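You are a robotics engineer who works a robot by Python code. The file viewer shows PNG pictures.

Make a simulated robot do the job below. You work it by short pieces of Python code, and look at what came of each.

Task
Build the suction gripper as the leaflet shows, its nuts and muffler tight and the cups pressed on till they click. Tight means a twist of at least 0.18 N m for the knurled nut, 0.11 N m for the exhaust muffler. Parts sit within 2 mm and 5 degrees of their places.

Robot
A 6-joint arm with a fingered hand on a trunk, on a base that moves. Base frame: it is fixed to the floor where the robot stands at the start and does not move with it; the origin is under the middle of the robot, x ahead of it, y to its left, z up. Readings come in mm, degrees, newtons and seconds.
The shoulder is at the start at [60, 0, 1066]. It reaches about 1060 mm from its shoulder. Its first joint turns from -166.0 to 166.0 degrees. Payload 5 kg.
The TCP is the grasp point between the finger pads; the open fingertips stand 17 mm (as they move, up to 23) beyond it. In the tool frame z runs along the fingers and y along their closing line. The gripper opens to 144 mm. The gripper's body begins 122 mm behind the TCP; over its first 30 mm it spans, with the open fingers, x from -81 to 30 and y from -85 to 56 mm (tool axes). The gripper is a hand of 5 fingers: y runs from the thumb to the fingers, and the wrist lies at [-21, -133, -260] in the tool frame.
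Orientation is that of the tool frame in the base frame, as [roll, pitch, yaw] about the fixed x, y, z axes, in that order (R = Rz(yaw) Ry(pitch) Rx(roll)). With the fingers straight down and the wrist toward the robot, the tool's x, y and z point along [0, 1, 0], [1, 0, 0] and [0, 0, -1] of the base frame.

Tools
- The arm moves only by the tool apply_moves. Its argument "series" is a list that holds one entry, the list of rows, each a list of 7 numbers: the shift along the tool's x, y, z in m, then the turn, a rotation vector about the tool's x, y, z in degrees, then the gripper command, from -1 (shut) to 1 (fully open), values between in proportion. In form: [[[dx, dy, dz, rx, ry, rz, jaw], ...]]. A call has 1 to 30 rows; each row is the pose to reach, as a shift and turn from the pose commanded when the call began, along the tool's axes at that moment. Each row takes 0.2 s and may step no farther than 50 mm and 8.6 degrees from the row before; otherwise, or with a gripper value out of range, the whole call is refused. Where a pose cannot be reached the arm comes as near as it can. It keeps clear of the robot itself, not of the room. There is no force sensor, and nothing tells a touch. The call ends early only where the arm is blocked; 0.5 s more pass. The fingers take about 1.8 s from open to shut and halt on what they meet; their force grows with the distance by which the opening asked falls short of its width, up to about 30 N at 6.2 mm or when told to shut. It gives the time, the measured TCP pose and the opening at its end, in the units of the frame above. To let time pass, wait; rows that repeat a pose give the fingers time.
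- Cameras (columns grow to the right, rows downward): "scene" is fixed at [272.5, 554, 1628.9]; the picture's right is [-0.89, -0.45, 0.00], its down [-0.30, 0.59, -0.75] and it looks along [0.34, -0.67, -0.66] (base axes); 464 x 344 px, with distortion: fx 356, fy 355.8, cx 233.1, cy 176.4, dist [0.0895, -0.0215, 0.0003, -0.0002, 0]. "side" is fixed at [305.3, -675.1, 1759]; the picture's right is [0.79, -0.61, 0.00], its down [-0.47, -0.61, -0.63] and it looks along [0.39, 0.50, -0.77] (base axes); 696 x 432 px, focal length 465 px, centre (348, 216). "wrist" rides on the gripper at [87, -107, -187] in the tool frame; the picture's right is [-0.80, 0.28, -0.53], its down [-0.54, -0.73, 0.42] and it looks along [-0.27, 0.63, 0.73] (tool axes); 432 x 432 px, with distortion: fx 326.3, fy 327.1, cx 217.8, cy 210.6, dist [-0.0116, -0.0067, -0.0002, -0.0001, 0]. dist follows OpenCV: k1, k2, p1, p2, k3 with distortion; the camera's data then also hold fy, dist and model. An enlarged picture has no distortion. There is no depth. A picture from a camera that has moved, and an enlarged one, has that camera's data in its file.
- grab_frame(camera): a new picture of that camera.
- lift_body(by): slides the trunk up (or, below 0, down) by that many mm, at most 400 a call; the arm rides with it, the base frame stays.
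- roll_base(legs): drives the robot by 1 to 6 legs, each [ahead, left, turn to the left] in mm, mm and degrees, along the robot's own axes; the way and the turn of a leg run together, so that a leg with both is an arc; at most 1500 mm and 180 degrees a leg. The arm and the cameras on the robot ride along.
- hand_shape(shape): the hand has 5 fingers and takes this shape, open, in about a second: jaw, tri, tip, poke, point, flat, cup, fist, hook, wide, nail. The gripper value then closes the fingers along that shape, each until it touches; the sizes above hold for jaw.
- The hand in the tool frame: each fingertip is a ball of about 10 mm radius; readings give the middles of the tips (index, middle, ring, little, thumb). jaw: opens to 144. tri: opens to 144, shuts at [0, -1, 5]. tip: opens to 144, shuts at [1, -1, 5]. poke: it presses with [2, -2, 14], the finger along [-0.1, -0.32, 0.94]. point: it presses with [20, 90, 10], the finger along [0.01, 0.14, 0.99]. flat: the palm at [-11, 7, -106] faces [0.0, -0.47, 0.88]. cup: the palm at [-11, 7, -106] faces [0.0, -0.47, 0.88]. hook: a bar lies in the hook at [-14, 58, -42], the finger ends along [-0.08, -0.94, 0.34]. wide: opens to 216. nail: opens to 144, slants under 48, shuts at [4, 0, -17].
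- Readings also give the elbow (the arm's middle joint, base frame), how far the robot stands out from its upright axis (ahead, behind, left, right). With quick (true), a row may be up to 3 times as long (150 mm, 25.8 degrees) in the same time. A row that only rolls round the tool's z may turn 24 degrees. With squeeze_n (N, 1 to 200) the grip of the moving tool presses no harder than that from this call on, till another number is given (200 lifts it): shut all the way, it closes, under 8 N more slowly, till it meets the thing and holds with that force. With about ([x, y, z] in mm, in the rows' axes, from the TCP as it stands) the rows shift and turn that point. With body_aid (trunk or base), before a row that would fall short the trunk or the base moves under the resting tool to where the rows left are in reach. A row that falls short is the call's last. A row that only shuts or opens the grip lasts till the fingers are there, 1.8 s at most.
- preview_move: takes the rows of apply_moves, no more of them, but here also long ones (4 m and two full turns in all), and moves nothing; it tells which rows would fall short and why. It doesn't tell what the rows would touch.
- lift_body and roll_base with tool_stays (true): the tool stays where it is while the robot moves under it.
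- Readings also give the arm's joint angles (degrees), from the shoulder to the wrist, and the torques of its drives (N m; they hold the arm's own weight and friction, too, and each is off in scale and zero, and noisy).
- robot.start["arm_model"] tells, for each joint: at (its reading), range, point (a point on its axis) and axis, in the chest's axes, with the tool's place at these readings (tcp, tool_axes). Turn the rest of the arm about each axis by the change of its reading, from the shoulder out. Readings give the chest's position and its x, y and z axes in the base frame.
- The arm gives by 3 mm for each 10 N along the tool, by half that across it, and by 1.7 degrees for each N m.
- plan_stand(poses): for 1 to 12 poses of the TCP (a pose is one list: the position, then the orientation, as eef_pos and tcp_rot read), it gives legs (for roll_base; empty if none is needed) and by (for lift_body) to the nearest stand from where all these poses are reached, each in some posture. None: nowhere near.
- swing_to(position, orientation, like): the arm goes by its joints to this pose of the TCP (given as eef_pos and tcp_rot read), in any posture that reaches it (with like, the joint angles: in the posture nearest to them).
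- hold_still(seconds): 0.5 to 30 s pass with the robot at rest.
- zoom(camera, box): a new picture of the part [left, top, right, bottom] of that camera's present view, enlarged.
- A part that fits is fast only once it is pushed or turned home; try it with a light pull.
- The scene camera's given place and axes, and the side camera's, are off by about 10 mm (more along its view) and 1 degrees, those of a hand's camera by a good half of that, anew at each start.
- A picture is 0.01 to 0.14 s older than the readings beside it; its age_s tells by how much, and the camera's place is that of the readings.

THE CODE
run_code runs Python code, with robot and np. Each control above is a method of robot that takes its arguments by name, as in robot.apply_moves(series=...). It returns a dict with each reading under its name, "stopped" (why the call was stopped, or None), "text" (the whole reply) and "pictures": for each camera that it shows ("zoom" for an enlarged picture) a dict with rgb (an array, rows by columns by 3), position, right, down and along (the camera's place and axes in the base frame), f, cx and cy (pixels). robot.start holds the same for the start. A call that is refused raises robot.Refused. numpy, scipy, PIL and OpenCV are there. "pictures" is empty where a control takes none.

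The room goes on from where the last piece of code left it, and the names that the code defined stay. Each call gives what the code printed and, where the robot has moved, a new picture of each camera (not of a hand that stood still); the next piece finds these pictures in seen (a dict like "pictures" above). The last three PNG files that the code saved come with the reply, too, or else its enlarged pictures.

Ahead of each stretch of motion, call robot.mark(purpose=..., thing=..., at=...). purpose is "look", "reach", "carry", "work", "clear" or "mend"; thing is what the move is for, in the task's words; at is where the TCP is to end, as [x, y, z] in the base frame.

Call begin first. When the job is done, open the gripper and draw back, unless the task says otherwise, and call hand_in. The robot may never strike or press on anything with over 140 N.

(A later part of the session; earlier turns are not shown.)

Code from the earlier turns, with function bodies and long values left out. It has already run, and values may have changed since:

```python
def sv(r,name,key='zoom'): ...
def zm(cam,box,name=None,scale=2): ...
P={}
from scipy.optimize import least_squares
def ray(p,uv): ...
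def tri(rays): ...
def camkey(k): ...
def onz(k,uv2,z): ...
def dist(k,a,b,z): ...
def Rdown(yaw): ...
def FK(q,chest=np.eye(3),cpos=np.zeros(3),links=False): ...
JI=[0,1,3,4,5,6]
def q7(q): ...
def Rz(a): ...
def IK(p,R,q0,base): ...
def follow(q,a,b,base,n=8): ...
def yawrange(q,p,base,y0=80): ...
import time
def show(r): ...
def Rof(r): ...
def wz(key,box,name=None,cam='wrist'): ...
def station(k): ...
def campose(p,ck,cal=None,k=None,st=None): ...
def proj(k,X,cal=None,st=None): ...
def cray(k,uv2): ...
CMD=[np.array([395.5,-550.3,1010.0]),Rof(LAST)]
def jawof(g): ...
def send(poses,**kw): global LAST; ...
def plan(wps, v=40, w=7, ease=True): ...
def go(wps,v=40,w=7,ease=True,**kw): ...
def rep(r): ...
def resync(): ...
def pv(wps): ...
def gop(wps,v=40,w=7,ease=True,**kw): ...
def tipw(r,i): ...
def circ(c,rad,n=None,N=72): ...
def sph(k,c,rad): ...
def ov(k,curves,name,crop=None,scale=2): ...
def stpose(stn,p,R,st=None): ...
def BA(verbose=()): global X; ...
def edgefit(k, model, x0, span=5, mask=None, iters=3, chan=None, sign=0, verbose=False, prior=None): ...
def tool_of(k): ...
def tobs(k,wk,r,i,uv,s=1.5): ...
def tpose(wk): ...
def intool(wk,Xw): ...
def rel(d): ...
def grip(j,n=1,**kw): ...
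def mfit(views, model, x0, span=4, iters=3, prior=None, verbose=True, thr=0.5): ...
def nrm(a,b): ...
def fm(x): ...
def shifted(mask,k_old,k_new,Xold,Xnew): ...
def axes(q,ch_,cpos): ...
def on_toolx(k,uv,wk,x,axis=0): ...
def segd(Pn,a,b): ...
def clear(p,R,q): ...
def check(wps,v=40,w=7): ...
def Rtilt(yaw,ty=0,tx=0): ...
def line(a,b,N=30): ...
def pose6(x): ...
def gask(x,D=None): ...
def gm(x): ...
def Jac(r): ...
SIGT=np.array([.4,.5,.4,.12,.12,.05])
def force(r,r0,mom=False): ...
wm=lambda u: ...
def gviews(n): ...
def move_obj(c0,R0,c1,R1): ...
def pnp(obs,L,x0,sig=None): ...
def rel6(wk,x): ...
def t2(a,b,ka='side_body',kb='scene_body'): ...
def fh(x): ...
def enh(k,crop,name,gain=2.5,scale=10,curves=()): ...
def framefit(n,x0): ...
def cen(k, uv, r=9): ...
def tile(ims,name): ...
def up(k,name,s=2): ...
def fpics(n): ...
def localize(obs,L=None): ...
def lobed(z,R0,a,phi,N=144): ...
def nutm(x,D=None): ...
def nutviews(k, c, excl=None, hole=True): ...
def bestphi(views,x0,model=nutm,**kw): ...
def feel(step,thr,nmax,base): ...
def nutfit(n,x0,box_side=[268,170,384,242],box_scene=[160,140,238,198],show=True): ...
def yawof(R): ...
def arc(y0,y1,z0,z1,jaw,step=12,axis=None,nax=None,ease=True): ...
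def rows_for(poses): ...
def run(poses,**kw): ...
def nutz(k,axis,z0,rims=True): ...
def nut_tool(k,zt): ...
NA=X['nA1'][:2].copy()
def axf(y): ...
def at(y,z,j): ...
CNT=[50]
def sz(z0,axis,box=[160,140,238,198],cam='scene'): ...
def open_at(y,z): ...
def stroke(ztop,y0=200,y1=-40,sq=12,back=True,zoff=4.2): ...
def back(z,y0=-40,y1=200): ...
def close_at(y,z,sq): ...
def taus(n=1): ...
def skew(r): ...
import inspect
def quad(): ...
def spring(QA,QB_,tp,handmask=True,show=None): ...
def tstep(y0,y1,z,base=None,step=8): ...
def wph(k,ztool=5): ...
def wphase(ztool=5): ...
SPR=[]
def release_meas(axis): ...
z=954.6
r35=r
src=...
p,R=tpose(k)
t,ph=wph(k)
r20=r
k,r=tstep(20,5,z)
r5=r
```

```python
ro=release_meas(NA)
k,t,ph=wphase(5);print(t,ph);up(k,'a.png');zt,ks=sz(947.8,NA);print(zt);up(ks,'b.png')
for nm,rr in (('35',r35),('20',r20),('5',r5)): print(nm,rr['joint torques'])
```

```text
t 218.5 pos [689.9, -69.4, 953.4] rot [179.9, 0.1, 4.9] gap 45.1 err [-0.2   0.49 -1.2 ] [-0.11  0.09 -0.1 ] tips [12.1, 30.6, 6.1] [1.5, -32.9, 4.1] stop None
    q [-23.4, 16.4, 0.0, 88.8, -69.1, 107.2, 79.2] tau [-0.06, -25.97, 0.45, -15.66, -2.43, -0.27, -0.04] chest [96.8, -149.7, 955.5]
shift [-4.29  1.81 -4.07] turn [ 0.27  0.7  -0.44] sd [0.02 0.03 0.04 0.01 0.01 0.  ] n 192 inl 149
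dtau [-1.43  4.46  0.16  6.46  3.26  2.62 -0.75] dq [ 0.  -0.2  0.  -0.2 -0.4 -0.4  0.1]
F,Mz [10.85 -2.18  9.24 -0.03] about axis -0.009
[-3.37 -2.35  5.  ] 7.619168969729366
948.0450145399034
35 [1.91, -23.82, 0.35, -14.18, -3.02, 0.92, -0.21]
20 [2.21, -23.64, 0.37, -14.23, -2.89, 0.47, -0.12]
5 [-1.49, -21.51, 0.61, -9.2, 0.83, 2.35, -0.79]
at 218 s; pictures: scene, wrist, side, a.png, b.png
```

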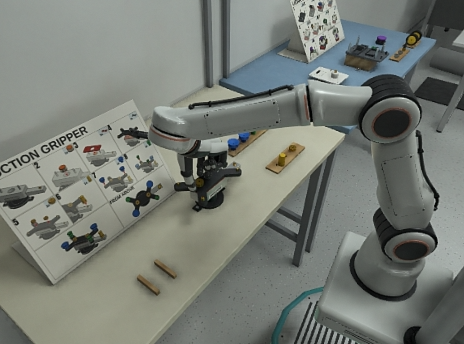

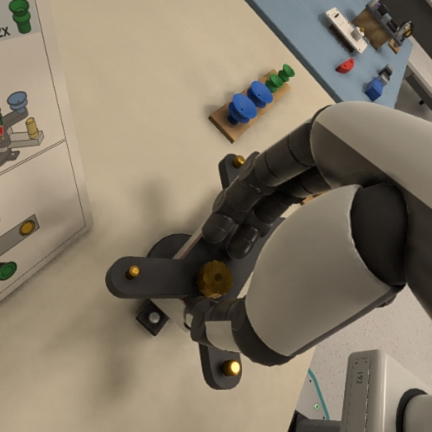

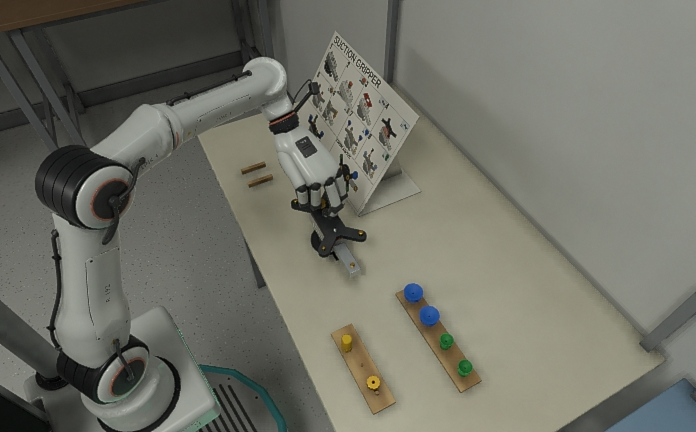

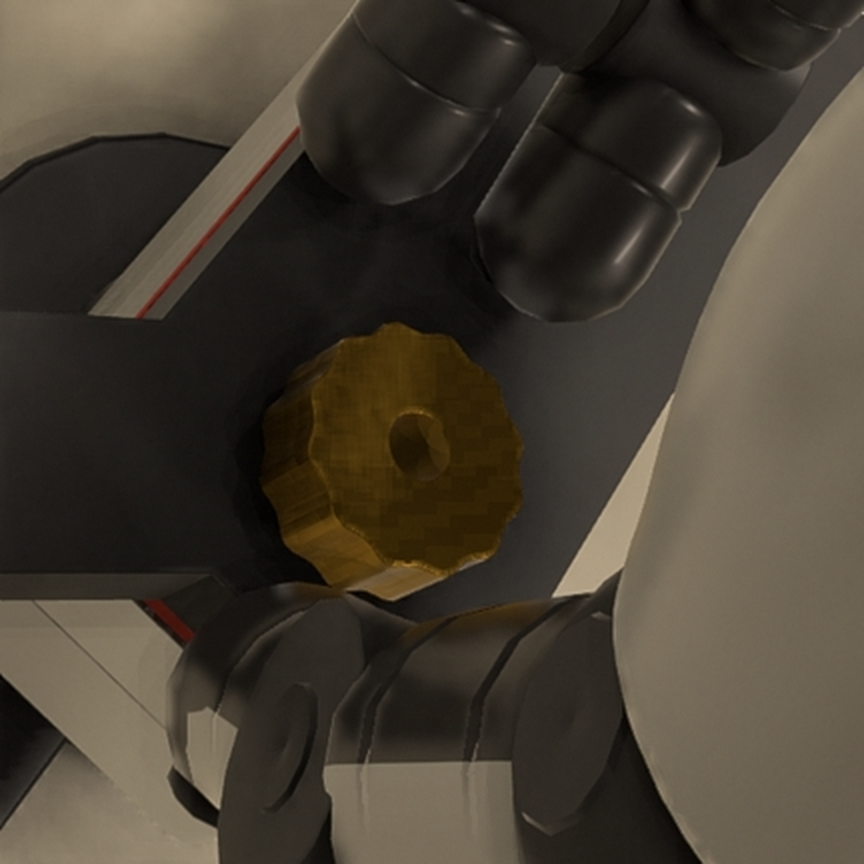

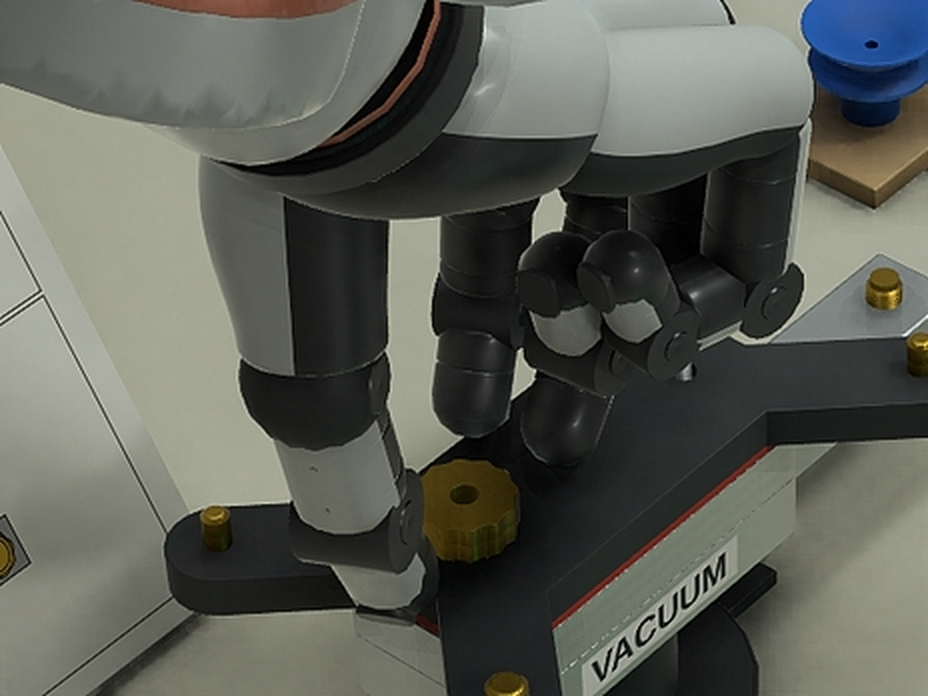

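```python
for i in range(3):
    g=robot.grab_frame(camera='wrist');print([k for k in g if k!='pictures'],g.get('joint torques'))
DS={n:v for n,v in globals().items() if isinstance(v,dict) and 'joint torques' in v}
for n,v in DS.items(): print(n,v['time'],v['eef_pos'],v['tcp_rot'][2],v['finger_gap'],v['joint torques'])
```

```text
['stopped', 'text', 'taken'] None
['stopped', 'text', 'taken'] None
['stopped', 'text', 'taken'] None
r 216.8 [693.8, -71.8, 957.3] 5.3 10.0 [-1.49, -21.51, 0.61, -9.2, 0.83, 2.35, -0.79]
LAST 218.5 [689.9, -69.4, 953.4] 4.9 45.1 [-0.06, -25.97, 0.45, -15.66, -2.43, -0.27, -0.04]
R3 9.3 [687.7, -161.8, 1010.8] 81.9 66.4 [-0.19, -12.71, 0.44, -18.76, -0.2, -2.06, -0.09]
R4 13.7 [710.6, 311.0, 905.2] 90.0 41.2 [-0.24, -30.63, 0.19, -17.68, -1.9, -1.19, -0.05]
R5 16.3 [712.0, 313.8, 893.5] 90.0 67.5 [-0.32, -31.13, 0.25, -17.57, -1.82, -1.16, -0.03]
R7 23.7 [678.1, -107.5, 951.2] 80.3 23.1 [-0.82, -12.95, 0.33, -19.14, -0.74, -1.84, -0.04]
R9 27.7 [680.4, -109.1, 932.1] 80.3 43.2 [-0.39, -12.64, 0.34, -19.32, -0.83, -2.07, -0.09]
R10 35.4 [1045.8, -234.6, 865.7] 55.9 51.1 [-0.79, -39.8, 0.21, -18.85, -1.03, -1.87, -0.05]
RB 96.4 [687.1, -69.1, 964.1] 80.3 22.3 [-0.03, -19.61, 0.34, -18.42, -0.82, -1.93, -0.08]
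R15 45.7 [681.3, -110.2, 950.0] 80.1 44.7 [0.01, -12.35, 0.49, -19.09, -0.14, -2.1, -0.1]
R19 59.2 [885.0, -500.5, 888.2] 71.1 71.4 [-0.6, -35.73, 0.05, -18.38, 0.53, -1.7, 0.0]
R23 70.0 [680.6, -107.3, 967.3] 80.0 46.8 [0.17, -13.36, 0.39, -19.66, -0.7, -2.12, -0.06]
R34 87.9 [547.4, -408.1, 894.0] 82.0 38.5 [-0.6, -16.98, 0.18, -17.35, 1.27, -0.62, -0.01]
R37 96.4 [687.1, -69.1, 964.1] 80.3 22.3 [-0.03, -19.61, 0.34, -18.42, -0.82, -1.93, -0.08]
RB80 96.4 [687.1, -69.1, 964.1] 80.3 22.3 [-0.03, -19.61, 0.34, -18.42, -0.82, -1.93, -0.08]
FREE_m40 104.1 [684.6, -68.8, 954.2] -39.9 40.2 [-0.2, -31.52, 0.63, -14.74, -1.51, -0.07, -0.08]
FREE_200 156.5 [686.0, -64.8, 952.7] -159.8 40.0 [-0.15, -29.48, 0.51, -14.51, 1.74, 1.68, 0.01]
r1 152.8 [683.2, -69.4, 953.5] -39.9 40.3 [-0.37, -30.9, 0.64, -14.94, -1.49, -0.06, -0.1]
r2 156.5 [686.0, -64.8, 952.7] -159.8 40.0 [-0.15, -29.48, 0.51, -14.51, 1.74, 1.68, 0.01]
RH 166.3 [683.5, -69.2, 953.1] -39.8 13.6 [0.76, -28.55, 0.45, -12.47, -1.38, -0.53, 0.31]
FREE110 170.7 [685.8, -66.6, 952.8] 110.1 39.1 [-0.21, -19.7, 0.55, -18.38, 0.76, -1.5, 0.01]
rh 194.3 [681.1, -67.4, 954.8] -40.0 12.9 [1.64, -29.38, 0.57, -15.88, -2.56, -1.99, 0.28]
ro 218.5 [689.9, -69.4, 953.4] 4.9 45.1 [-0.06, -25.97, 0.45, -15.66, -2.43, -0.27, -0.04]
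rb 183.5 [685.5, -66.0, 953.2] -160.0 39.0 [-0.72, -28.5, 0.52, -15.06, 2.13, 1.76, -0.08]
r60 189.4 [688.4, -68.8, 952.8] 59.8 13.1 [0.39, -20.34, 0.54, -18.84, -2.26, -1.31, 0.02]
r40 190.4 [688.0, -68.6, 952.8] 40.0 13.1 [-0.26, -23.0, 0.64, -17.73, -2.45, -0.88, 0.03]
r10 191.8 [685.9, -69.3, 952.2] 10.0 13.1 [-0.7, -26.3, 0.23, -15.03, -1.75, 0.35, -0.1]
r15 193.0 [681.7, -69.1, 952.8] -15.4 13.4 [-0.03, -27.04, 0.68, -16.75, -2.43, -1.52, 0.21]
RB110 203.8 [686.2, -70.6, 953.6] 110.1 42.4 [0.12, -20.17, 0.58, -18.31, 0.8, -1.49, -0.03]
r65 208.4 [686.2, -68.5, 954.6] 65.5 11.4 [0.96, -19.42, 0.32, -18.6, -2.17, -1.16, 0.12]
r50 209.5 [684.5, -71.5, 956.2] 50.2 10.3 [-0.73, -19.47, 0.26, -18.32, -1.95, -2.0, 0.52]
RB50 211.2 [687.1, -70.5, 954.0] 50.0 43.1 [-0.46, -21.09, 0.69, -17.28, -2.14, -1.09, -0.04]
r35 214.6 [691.4, -66.5, 953.9] 35.3 12.3 [1.91, -23.82, 0.35, -14.18, -3.02, 0.92, -0.21]
r20 215.7 [691.3, -67.2, 953.5] 20.5 12.8 [2.21, -23.64, 0.37, -14.23, -2.89, 0.47, -0.12]
r5 216.8 [693.8, -71.8, 957.3] 5.3 10.0 [-1.49, -21.51, 0.61, -9.2, 0.83, 2.35, -0.79]
rr 216.8 [693.8, -71.8, 957.3] 5.3 10.0 [-1.49, -21.51, 0.61, -9.2, 0.83, 2.35, -0.79]
at 218 s; pictures: none, as the robot has not moved
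```

```python
FREE=[DS[n] for n in ['R3','R4','R5','R7','R9','R10','RB','R15','R19','R34','FREE_m40','FREE_200','r1','FREE110','ro','rb','RB110','RB50']]+[SPR[0][1]][:0]
def geo(r):
    A=axes(np.array(r['joint angles']),np.array(r['chest axes']).T,np.array(r['chest position']));return [A[i] for i in JI]
def greg(r):
    A=geo(r);Rt=Rof(r);M=np.zeros((6,18));g=np.array([0,0,-9.81])
    for j in range(1,6):
        a=A[j][1];b=A[j+1][1] if j<5 else Rt[:,0]
        if j==1: b=A[2][0]-A[1][0]
        b=b-a*(a@b);b/=np.linalg.norm(b);B=np.array([a,b,np.cross(a,b)])
        for i in range(j+1):
            for c in range(3): M[i,3*j+c]=-A[i][1]@np.cross(B[c],g)
    return M[:,3:]
def gfit(FREE):
    G=np.array([greg(r) for r in FREE]);T=np.array([np.array(r['joint torques'])[JI] for r in FREE])
    f=lambda x,G:(G@x[:15])*(1+x[15:21])+x[21:27]
    so=least_squares(lambda x:np.r_[((f(x,G)-T)/SIGT).ravel(),x[:15]*.05,x[15:21]/.03,x[21:27]/(SIGT*2)],np.zeros(27))
    print('rms',(f(so.x,G)-T).std(0),'scale',so.x[15:21].round(3));return lambda r:f(so.x,greg(r)),so.x
GM,gx=gfit(FREE)
def wrench(r,c,sig=np.array([.35,.55,.3,.2,.13,.04])):
    A=geo(r);c=np.array(c,float);J=np.array([np.r_[np.cross(a,(c-p)/1000),a] for p,a in [(x[0],x[1]) for x in A]])
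    dt=(np.array(r['joint torques'])[JI]-GM(r))/(1+gx[15:21])
    Aa=np.r_[J/sig[:,None],np.eye(6)[3:5]/.04];w=-np.linalg.lstsq(Aa,np.r_[dt/sig,0,0],rcond=None)[0];sd=np.sqrt(np.diag(np.linalg.inv(Aa.T@Aa)))
    return w[[0,1,2,5]].round(2),sd[[0,1,2,5]].round(2)
for n in ['RB80','FREE_m40','RB110','RB50','ro','RH','r60','r40','r10','r15','rh','r65','r50','r35','r20','r5']:
    print(n,wrench(DS[n],[*NA[:2],946]))
```

```text
rms [0.27 0.42 0.4  0.1  0.08 0.03] scale [-0.    0.01  0.01 -0.01 -0.01 -0.  ]
RB80 (array([ 0.13,  0.27, -0.2 , -0.03]), array([0.72, 0.5 , 0.72, 0.06]))
FREE_m40 (array([ 0.62, -0.09, -1.17, -0.02]), array([0.88, 0.56, 0.84, 0.06]))
RB110 (array([ 0.65,  0.62, -0.39,  0.06]), array([0.77, 0.56, 0.73, 0.06]))
RB50 (array([-0.08, -0.04,  0.31, -0.  ]), array([0.65, 0.51, 0.69, 0.06]))
ro (array([0.28, 0.43, 0.24, 0.03]), array([0.52, 0.53, 0.7 , 0.05]))
RH (array([-2.4 ,  1.46,  6.42,  0.34]), array([0.87, 0.56, 0.84, 0.06]))
r60 (array([-0.86,  1.32, -1.11,  0.09]), array([0.7 , 0.5 , 0.71, 0.06]))
r40 (array([ 0.01,  0.07, -1.45,  0.07]), array([0.6 , 0.51, 0.69, 0.05]))
r10 (array([ 3.23, -0.65, -0.4 ,  0.16]), array([0.52, 0.53, 0.7 , 0.05]))
r15 (array([-6.8 , -0.99,  2.08,  0.02]), array([0.6 , 0.55, 0.74, 0.05]))
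rh (array([-9.4 ,  1.81,  3.21,  0.01]), array([0.9 , 0.56, 0.85, 0.06]))
r65 (array([-0.66,  2.18, -0.52,  0.29]), array([0.73, 0.5 , 0.71, 0.06]))
r50 (array([-6.02, -2.15,  3.06,  0.28]), array([0.65, 0.51, 0.69, 0.06]))
r35 (array([ 5.59,  5.36, -0.55,  0.29]), array([0.57, 0.51, 0.68, 0.05]))
r20 (array([2.96, 4.9 , 1.4 , 0.18]), array([0.53, 0.52, 0.69, 0.05]))
r5 (array([11.22, -1.37,  9.05,  0.06]), array([0.51, 0.52, 0.7 , 0.05]))
at 218 s; pictures: none, as the robot has not moved
```

```python
N2=X['nut2'].copy();R82=Rdown(82);NAX=np.array([0,-1.0,0])
hov=np.r_[N2[:2],N2[2]+3.5+22]-R82@NAX
robot.mark(purpose="reach",thing="second knurled nut",at=[539,-452,874.5])
wps=[(CMD[0]+[0,0,26],10,None),([660,-160,992],32,None),([570,-385,960],72,None),(hov+[0,0,14],82,jawof(40)),(hov,82,jawof(40))]
check(wps)
r=gop(wps);time.sleep(1);RB2=r
wz('w101_a',[130,220,270,360],'a.png');P['side_101']=zm('side',[320,335,436,407],'b.png');P['scene_101']=zm('scene',[250,118,328,176],'c.png')
```

```text
min {'wrist': 261, 'fore': 273, 'palm': 160, 'cam': 164, 'fing': 117, 'wall': 426} end {'wrist': 537, 'fore': 549, 'palm': 423, 'cam': 457, 'fing': 394, 'wall': 477} [ 50.  -5. 122.  27.  47. -80.] 0.0
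t 222.6 pos [540.2, -451.3, 897.9] rot [179.9, 0.1, 82.0] gap 40.9 err [0.18 1.15 1.43] [-0.11 -0.09  0.  ] tips [11.7, 30.6, 6.1] [0.0, -30.4, 3.8] stop None
    q [50.0, -5.0, 0.0, 122.3, 26.7, 46.8, -79.9] tau [-0.41, -18.79, 0.55, -17.1, 1.47, -0.29, 0.01] chest [96.5, -151.8, 955.7]
at 223 s; pictures: scene, wrist, side, a.png, b.png, c.png
```

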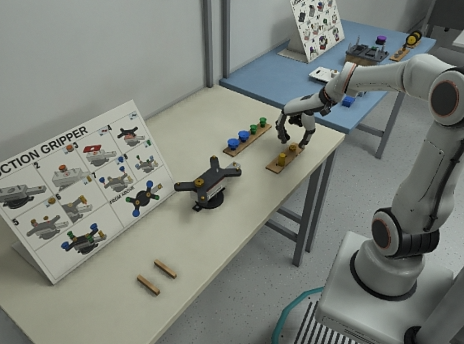

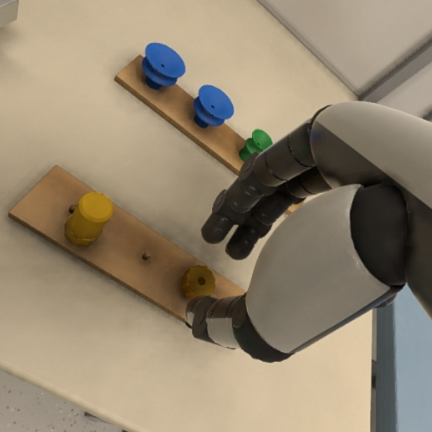

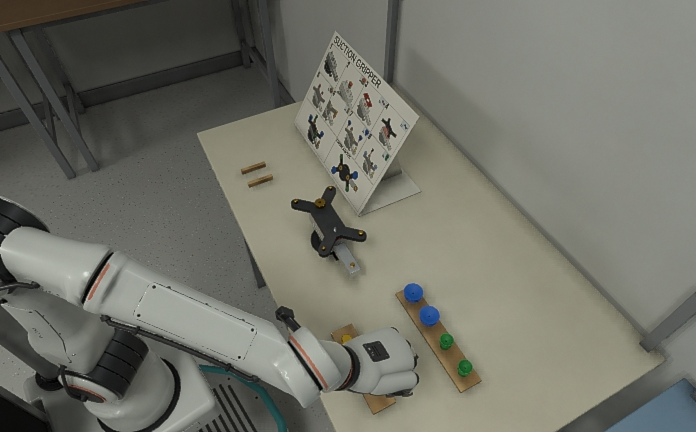

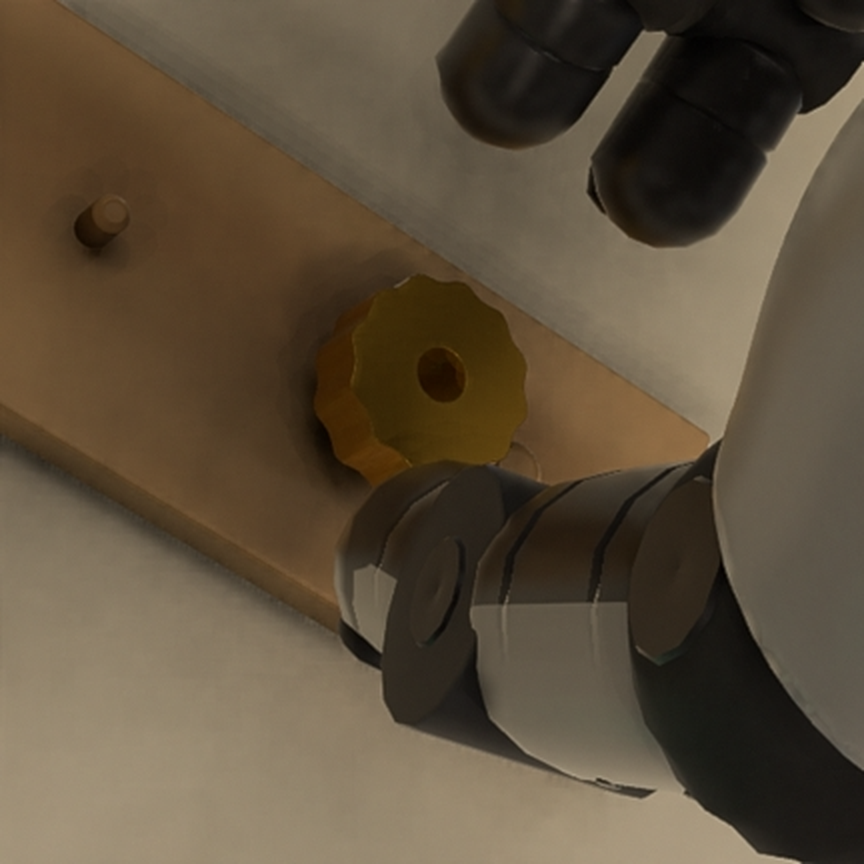

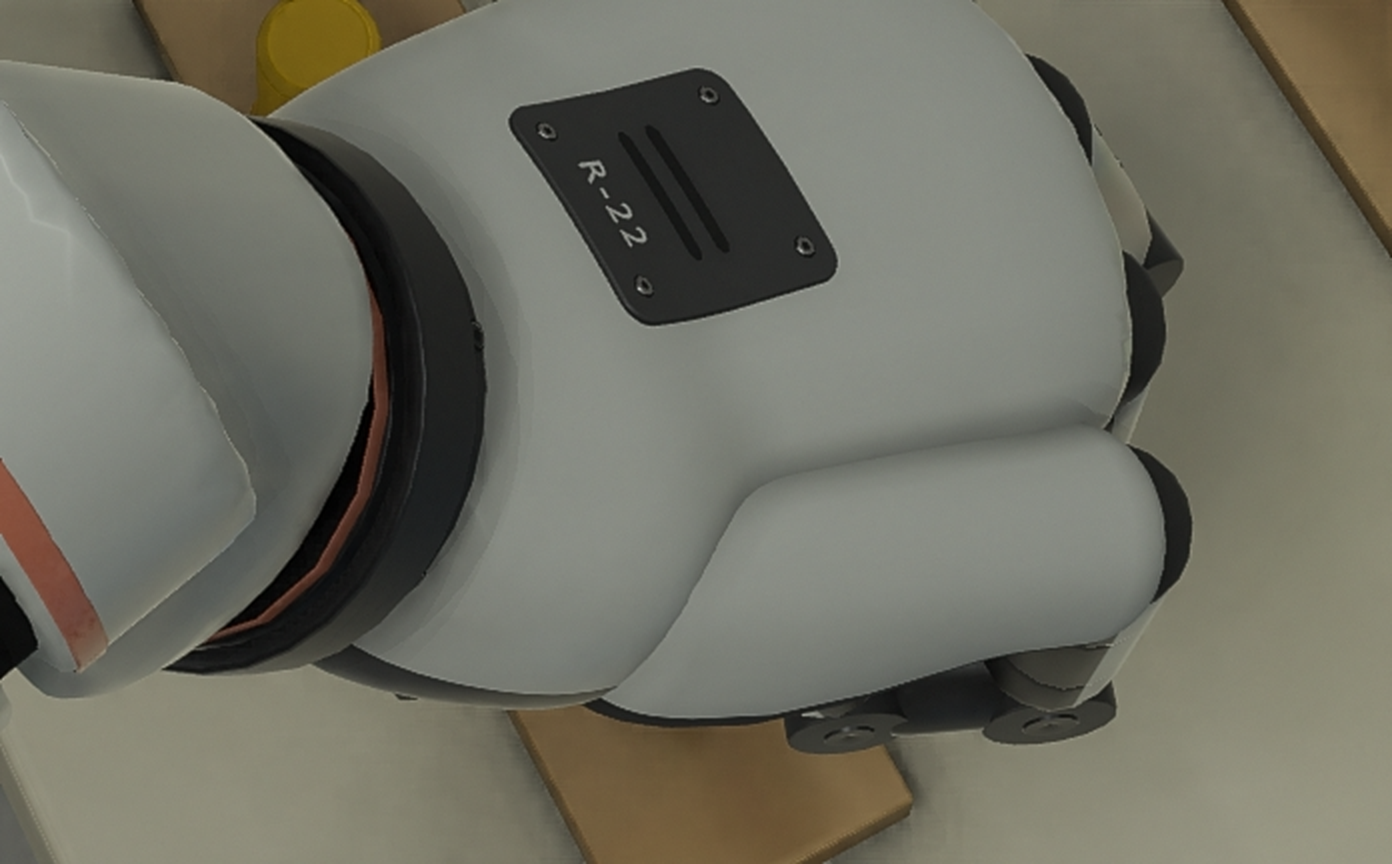

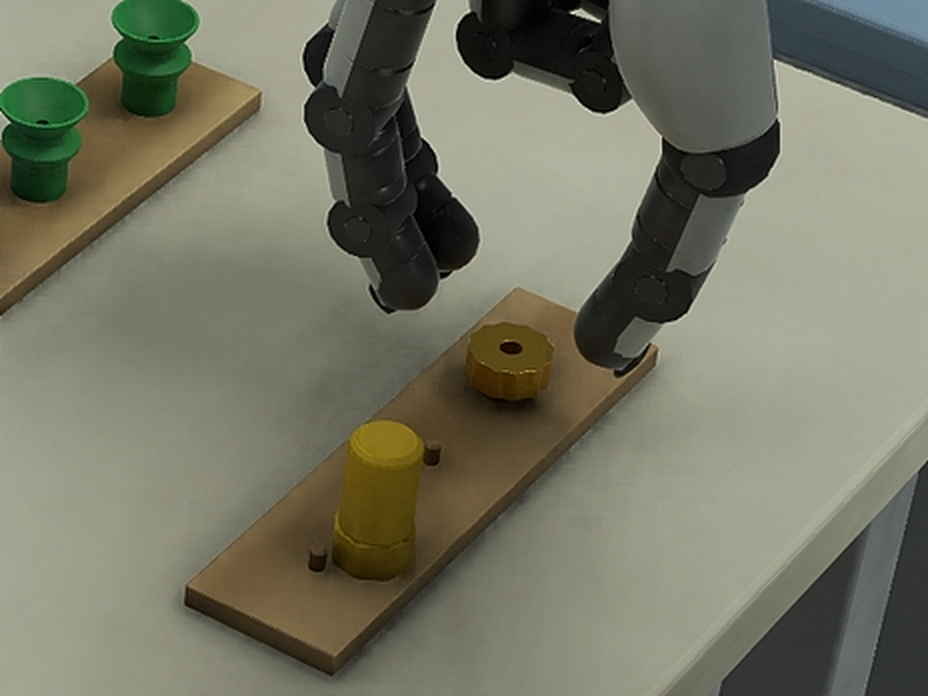

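```python
k='w101_a';c0=onz(k,(441,374),871)
vs=nutviews(k,c0,lambda u:(u[:,1]<455));x0=bestphi(vs,[*c0,0,0,0])
x=mfit(vs,lambda x:nutm([x[0],x[1],x[2],0,0,x[3]]),[*c0,x0[5]],span=4,thr=.2,iters=4)
print(x,intool(k,x[:3]),'on z',c0,intool(k,c0))
print('peg',onz(k,(522,462),863),intool(k,onz(k,(522,462),863)),'peg1 top/bottom',onz(k,(110,211),863),onz(k,(94,232),855.3))
wz('w101_b',[40,170,140,270],'b.png');wz('w101_c',[110,20,290,200],'c.png');ov(k,nutm([*x[:3],0,0,x[3]]),'a.png')
```

```text
[('w101_a', 0, 36, 0.18), ('w101_a', 1, 66, 0.02), ('w101_a', 2, 37, 0.19)]
[ 539.21 -453.06  871.99   -1.51] [-0.41 -0.94 24.92] on z [ 539.75 -453.4   871.  ] [-0.68 -0.36 25.91]
peg [ 536.8  -471.25  863.  ] [-18.74  -0.8   33.96] peg1 top/bottom [ 546.01 -409.21  863.  ] [ 546.34 -410.14  855.3 ]
at 223 s; pictures: b.png, c.png, a.png
```

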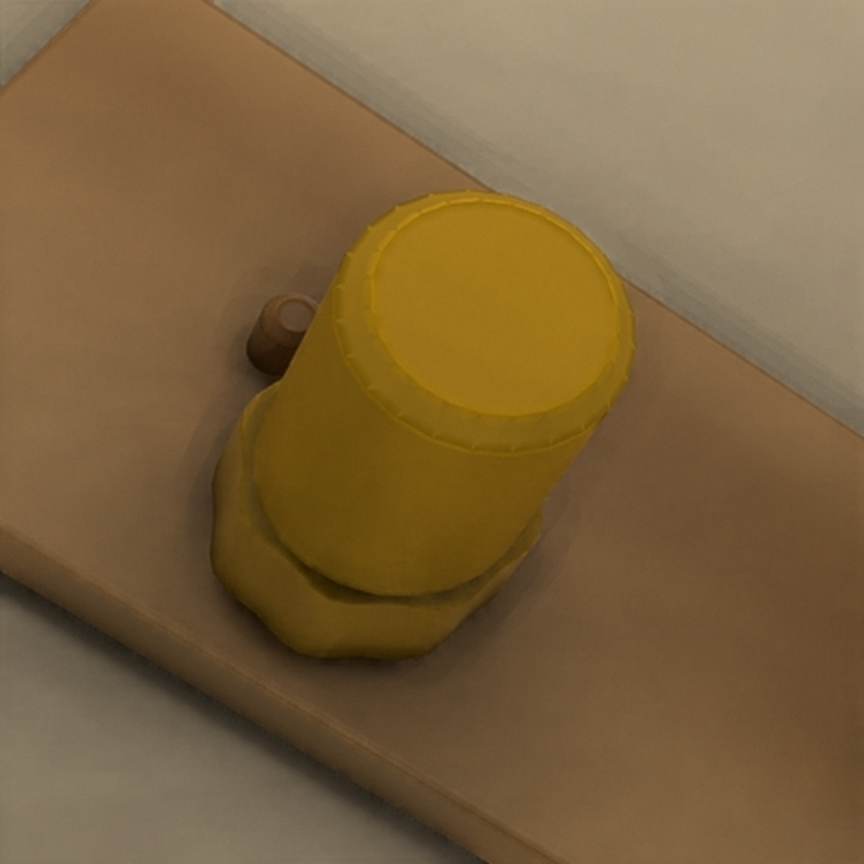

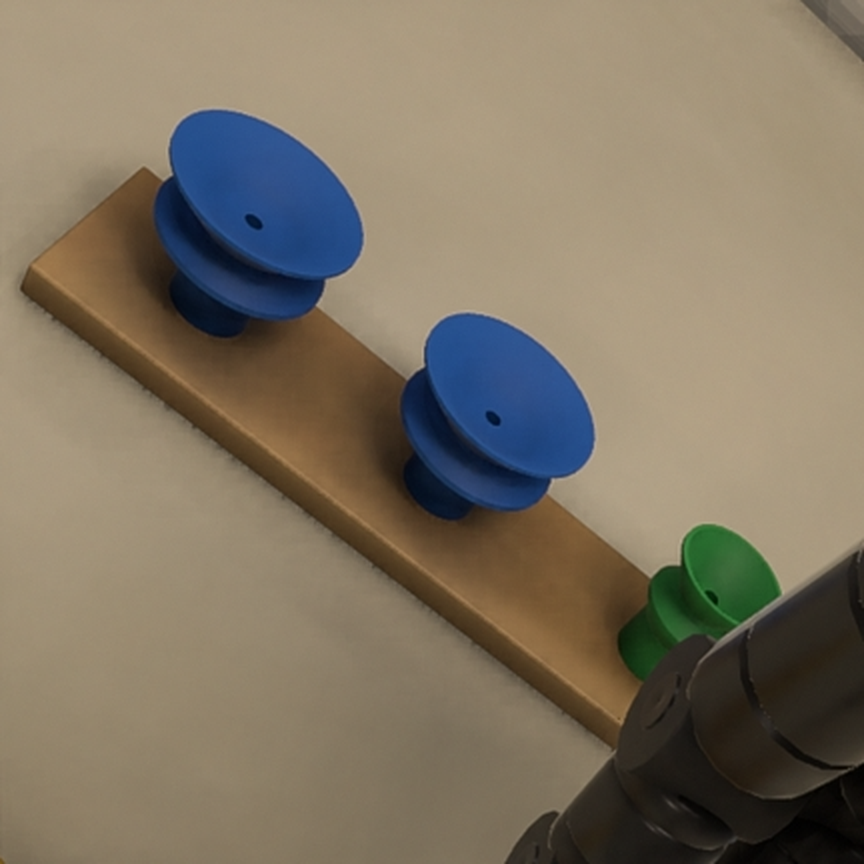

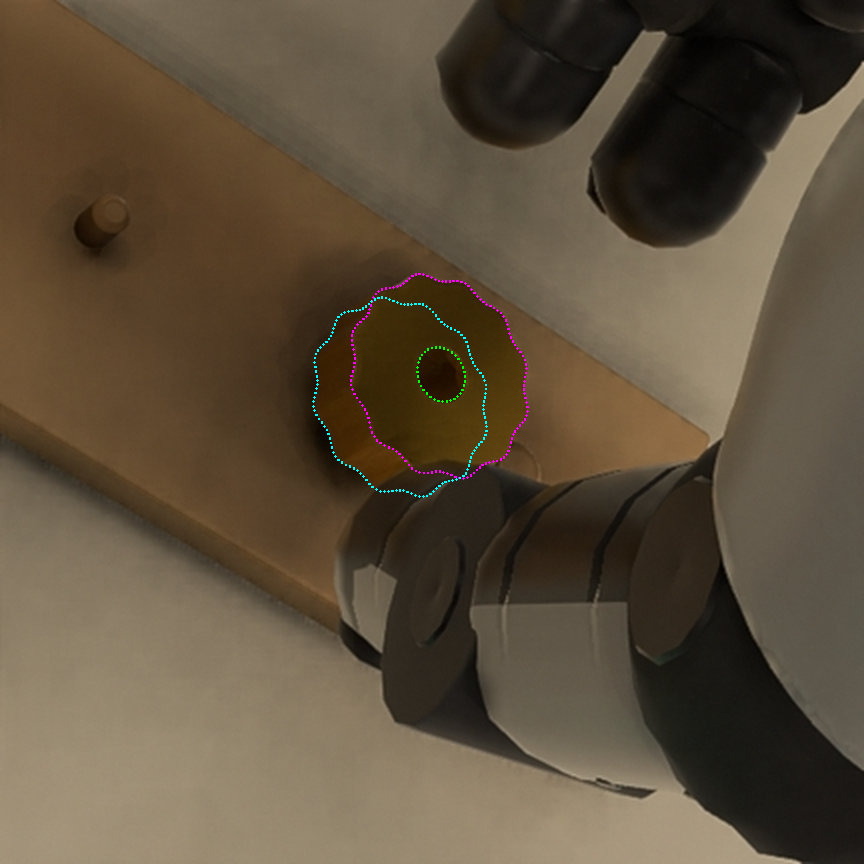

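```python
tg=rel([-0.3,0.3,21.4])
r=go([(tg,None,None)],v=12)
r=grip(-1.,2,squeeze_n=12);time.sleep(.5);print(r['fingertips'])
k,t,ph=wphase(4);print(t,ph);up(k,'a.png');zm('scene',[250,118,328,176],'b.png')
```

```text
t 223.8 pos [539.5, -455.6, 875.0] rot [180.0, 0.0, 82.0] gap 40.9 err [-0.77 -2.81 -0.07] [0. 0. 0.] tips [11.7, 30.6, 6.1] [0.0, -30.4, 3.8] stop None
    q [50.3, -3.1, 0.0, 123.8, 30.2, 44.1, -82.8] tau [-1.15, -18.39, 0.39, -17.14, 1.61, -0.28, -0.04] chest [96.5, -151.9, 955.7]
t 225.3 pos [538.5, -454.5, 877.6] rot [-179.8, 0.1, 81.9] gap 19.2 err [-1.77 -1.71  2.53] [-0.07  0.21 -0.1 ] tips [12.0, 24.4, 6.5] [-0.1, -20.0, 6.2] stop None
    q [50.2, -3.3, 0.0, 123.7, 29.5, 44.3, -82.2] tau [-1.36, -17.1, 0.5, -16.87, 1.86, -0.52, -0.02] chest [96.0, -151.7, 955.8]
[[12.0, 24.4, 6.5], [-11.4, 27.1, 4.8], [-34.7, -9.4, -79.1], [-51.8, -11.6, -88.0], [-0.1, -20.0, 6.2]]
[1.96 3.54 4.  ] 29.64779845635405
at 225 s; pictures: scene, wrist, side, a.png, b.png
```

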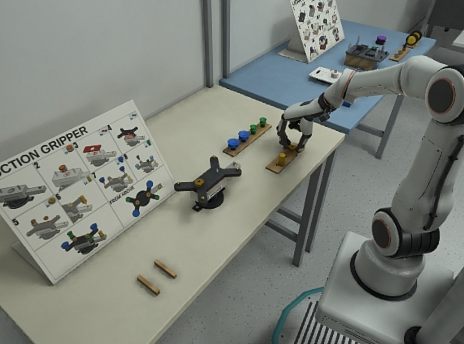

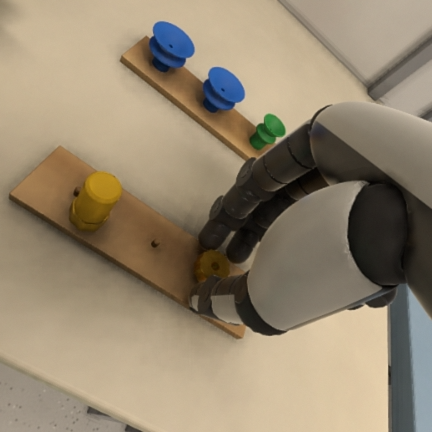

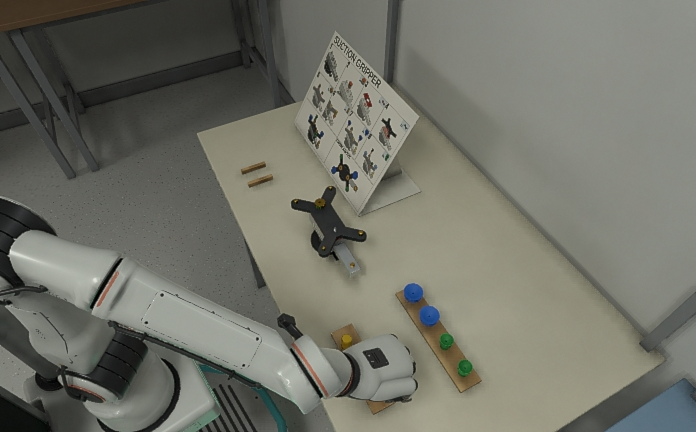

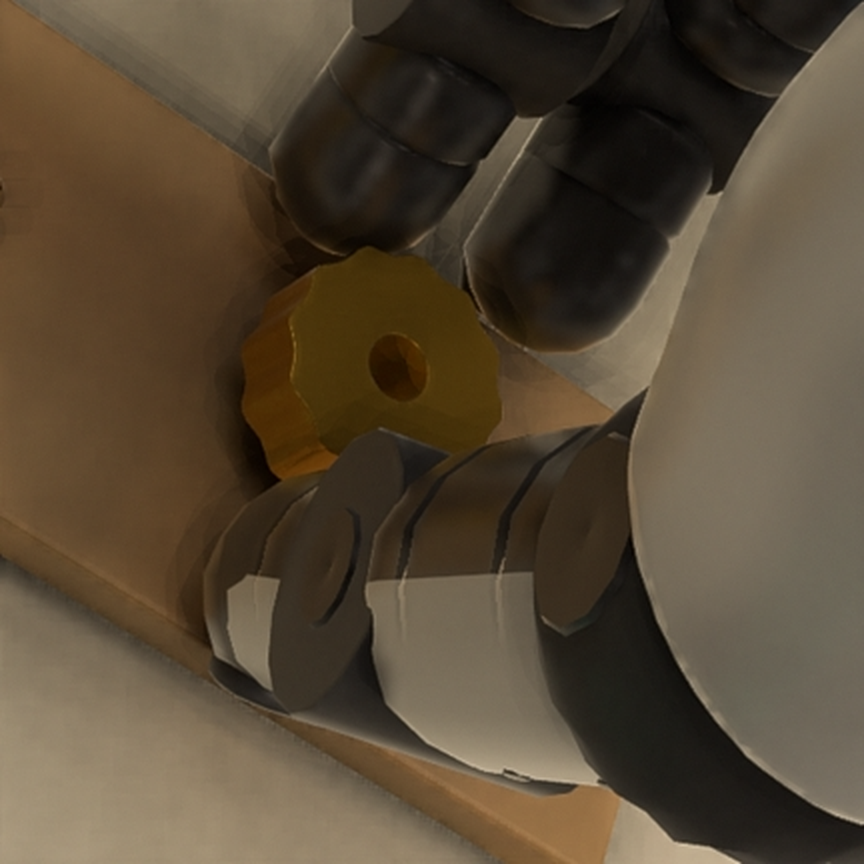

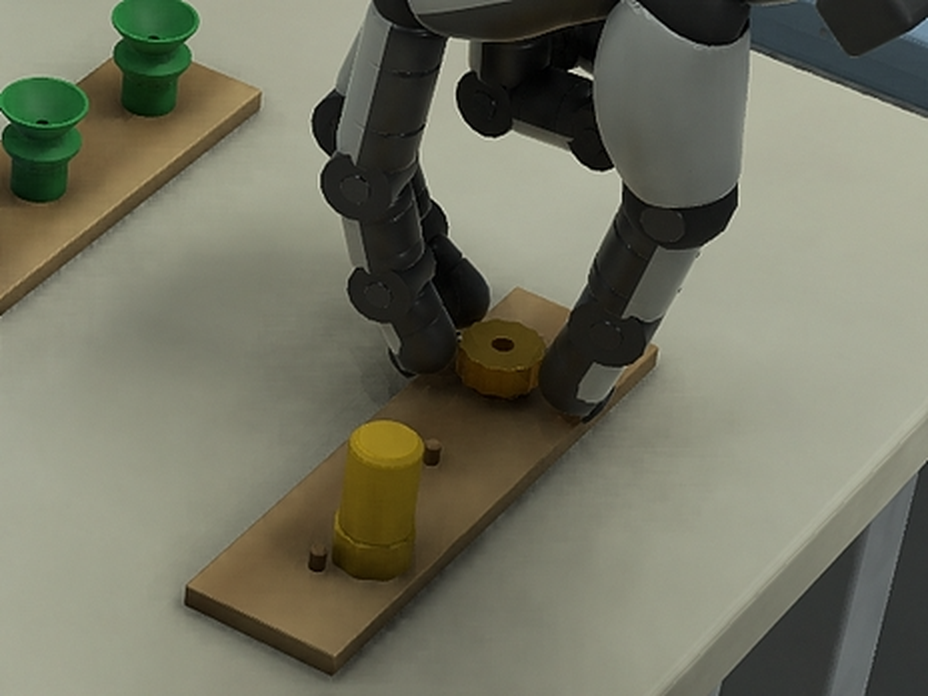

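```python
robot.mark(purpose="mend",thing="second knurled nut",at=[541,-452,876])
r=go([(rel([1.5,1.0,-3.5]),None,jawof(27))],v=3);time.sleep(1);print(r['fingertips'])
CNT[0]+=1;k='w%d_f'%CNT[0];wz(k,[160,215,280,335],'a.png');P['scene_102']=zm('scene',[250,118,328,176],'b.png')
t,ph=wph(k,7);p,R=tpose(k);c0=p+R@t
vs=nutviews(k,c0,lambda u:(u[:,1]<440))
x=mfit(vs,lambda x:nutm([x[0],x[1],x[2],0,0,x[3]]),[*c0,ph],span=4,thr=.2,iters=4);print(x,intool(k,x[:3]))
```

```text
t 227.6 pos [542.5, -451.0, 878.6] rot [179.8, 0.1, 82.0] gap 25.4 err [1.03 0.44 0.03] [-0.13 -0.18  0.  ] tips [12.3, 25.0, 5.5] [-1.8, -24.8, 5.0] stop None
    q [49.8, -3.4, 0.0, 123.7, 29.7, 44.1, -82.0] tau [-0.4, -18.07, 0.27, -16.94, 1.42, -0.19, 0.0] chest [96.5, -151.9, 955.7]
[[12.3, 25.0, 5.5], [-12.6, 24.5, 6.1], [-35.6, -10.2, -80.7], [-52.1, -10.9, -88.6], [-1.8, -24.8, 5.0]]
[('w106_f', 0, 36, 0.19), ('w106_f', 1, 59, 0.19), ('w106_f', 2, 29, 0.2)]
[ 546.89 -452.81  871.53   10.29] [0.03 5.43 5.49]
at 228 s; pictures: scene, wrist, side, a.png, b.png
```

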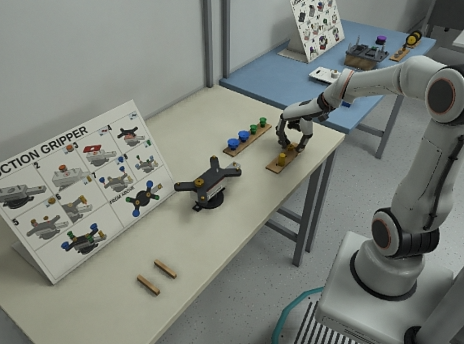

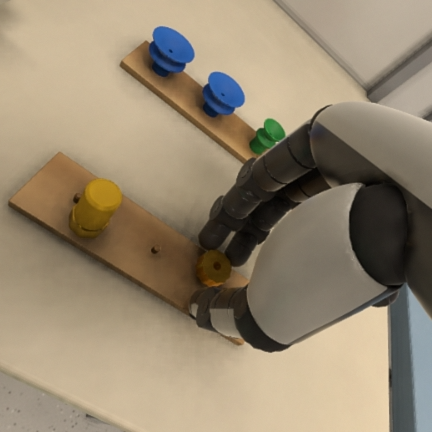

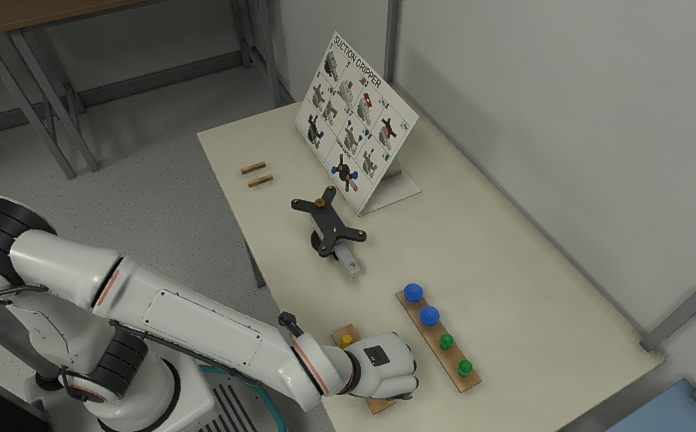

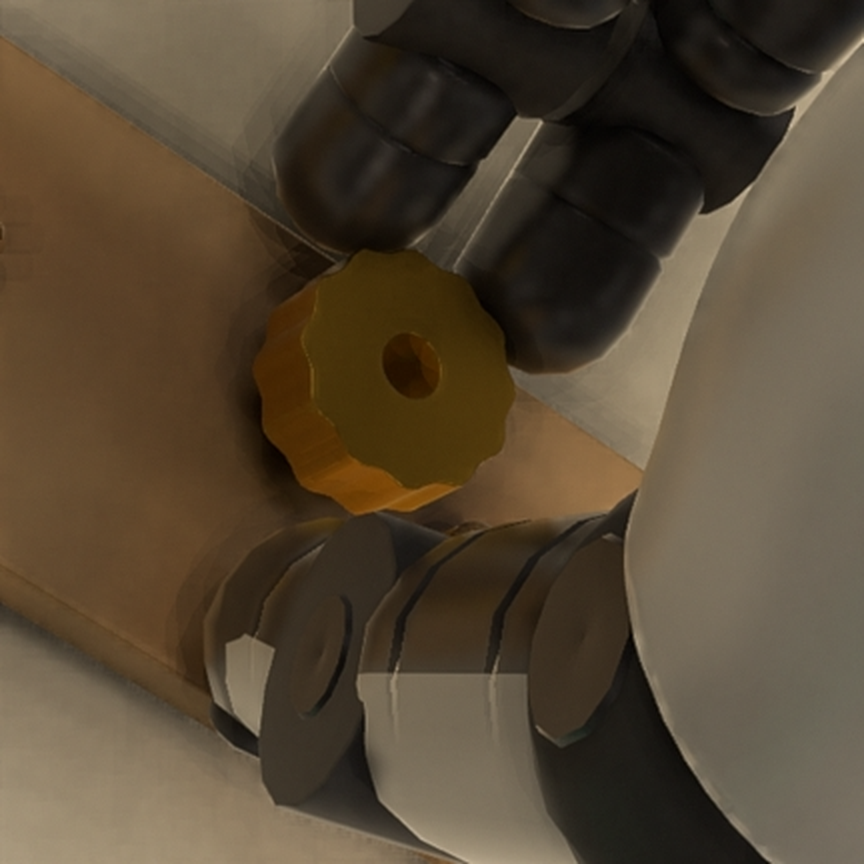

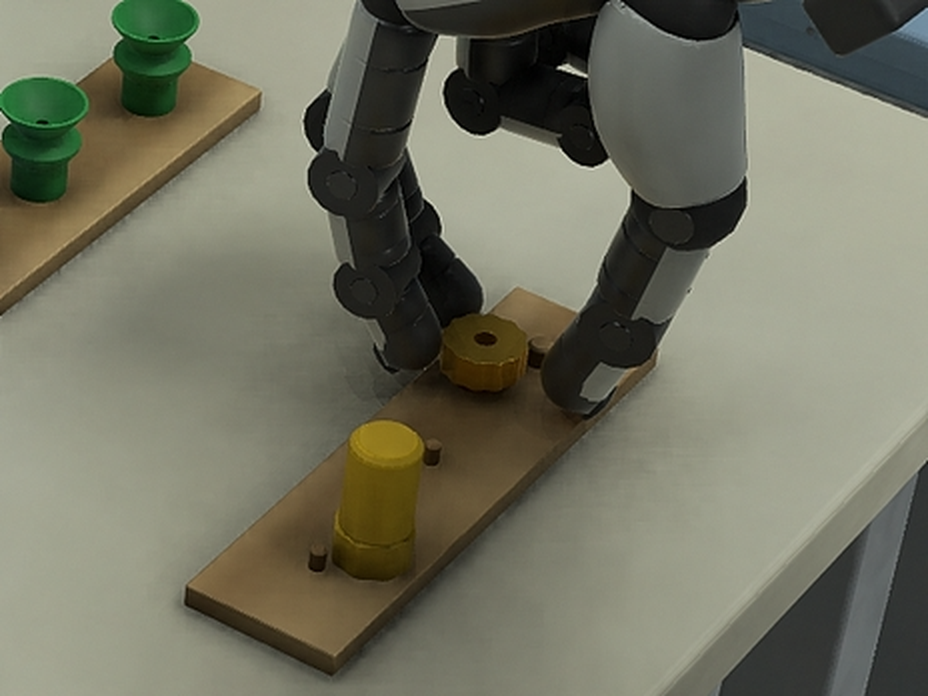

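```python
p0,R0=CMD[0].copy(),CMD[1].copy()
r=send([(p0,R0,jawof(17)),(p0+[0,0,-1],R0,jawof(17)),(p0+[0,0,-2],R0,jawof(17))]);time.sleep(.3);print(r['fingertips'],wrench(r,r['eef_pos']))
r=grip(-1.,2,squeeze_n=12);time.sleep(1);print(r['fingertips'],wrench(r,r['eef_pos']))
def nutin(z0=5):
    CNT[0]+=1;k='w%d_f'%CNT[0];wz(k,[160,215,280,335]);t,ph=wph(k,z0);p,R=tpose(k);c0=p+R@t;uc=proj(k,c0)*2
    ex=lambda u:((u[:,0]<uc[0]-70)&(u[:,1]>uc[1]-60)&(u[:,1]<min(uc[1]+85,480)))
    vs=[(k,0,None),(k,1,ex),(k,2,lambda u:ex(u)&(u[:,0]<uc[0]-125))]
    return k,c0,ph,vs
k,c0,ph,vs=nutin();print(intool(k,c0),ph);up(k,'a.png');P['scene_103']=zm('scene',[250,118,328,176],'b.png')
```

```text
[[11.9, 20.0, 4.8], [-12.7, 19.5, 5.3], [-35.1, -8.6, -90.8], [-51.9, -8.9, -97.7], [-0.7, -17.7, 2.7]] (array([ 0.16, -1.  ,  3.25, -0.05]), array([0.98, 0.45, 0.88, 0.06]))
t 229.6 pos [541.2, -452.2, 876.7] rot [179.7, 0.1, 82.0] gap 19.6 err [-0.27 -0.76  0.13] [-0.14 -0.28  0.  ] tips [11.9, 20.0, 4.8] [-0.7, -17.7, 2.7] stop None
    q [49.8, -3.5, 0.0, 123.9, 30.0, 43.8, -82.1] tau [-0.67, -17.22, 0.0, -15.37, 1.14, -0.03, -0.04] chest [96.4, -151.9, 955.8]
[[11.9, 20.0, 4.8], [-12.7, 19.5, 5.3], [-35.4, -6.8, -92.9], [-51.8, -8.3, -98.9], [-0.7, -17.7, 2.7]] (array([ 0.26, -0.95,  3.37,  0.  ]), array([0.98, 0.45, 0.88, 0.06]))
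[-0.36  3.27  5.  ] 8.12442942552555
at 230 s; pictures: scene, wrist, side, a.png, b.png
```

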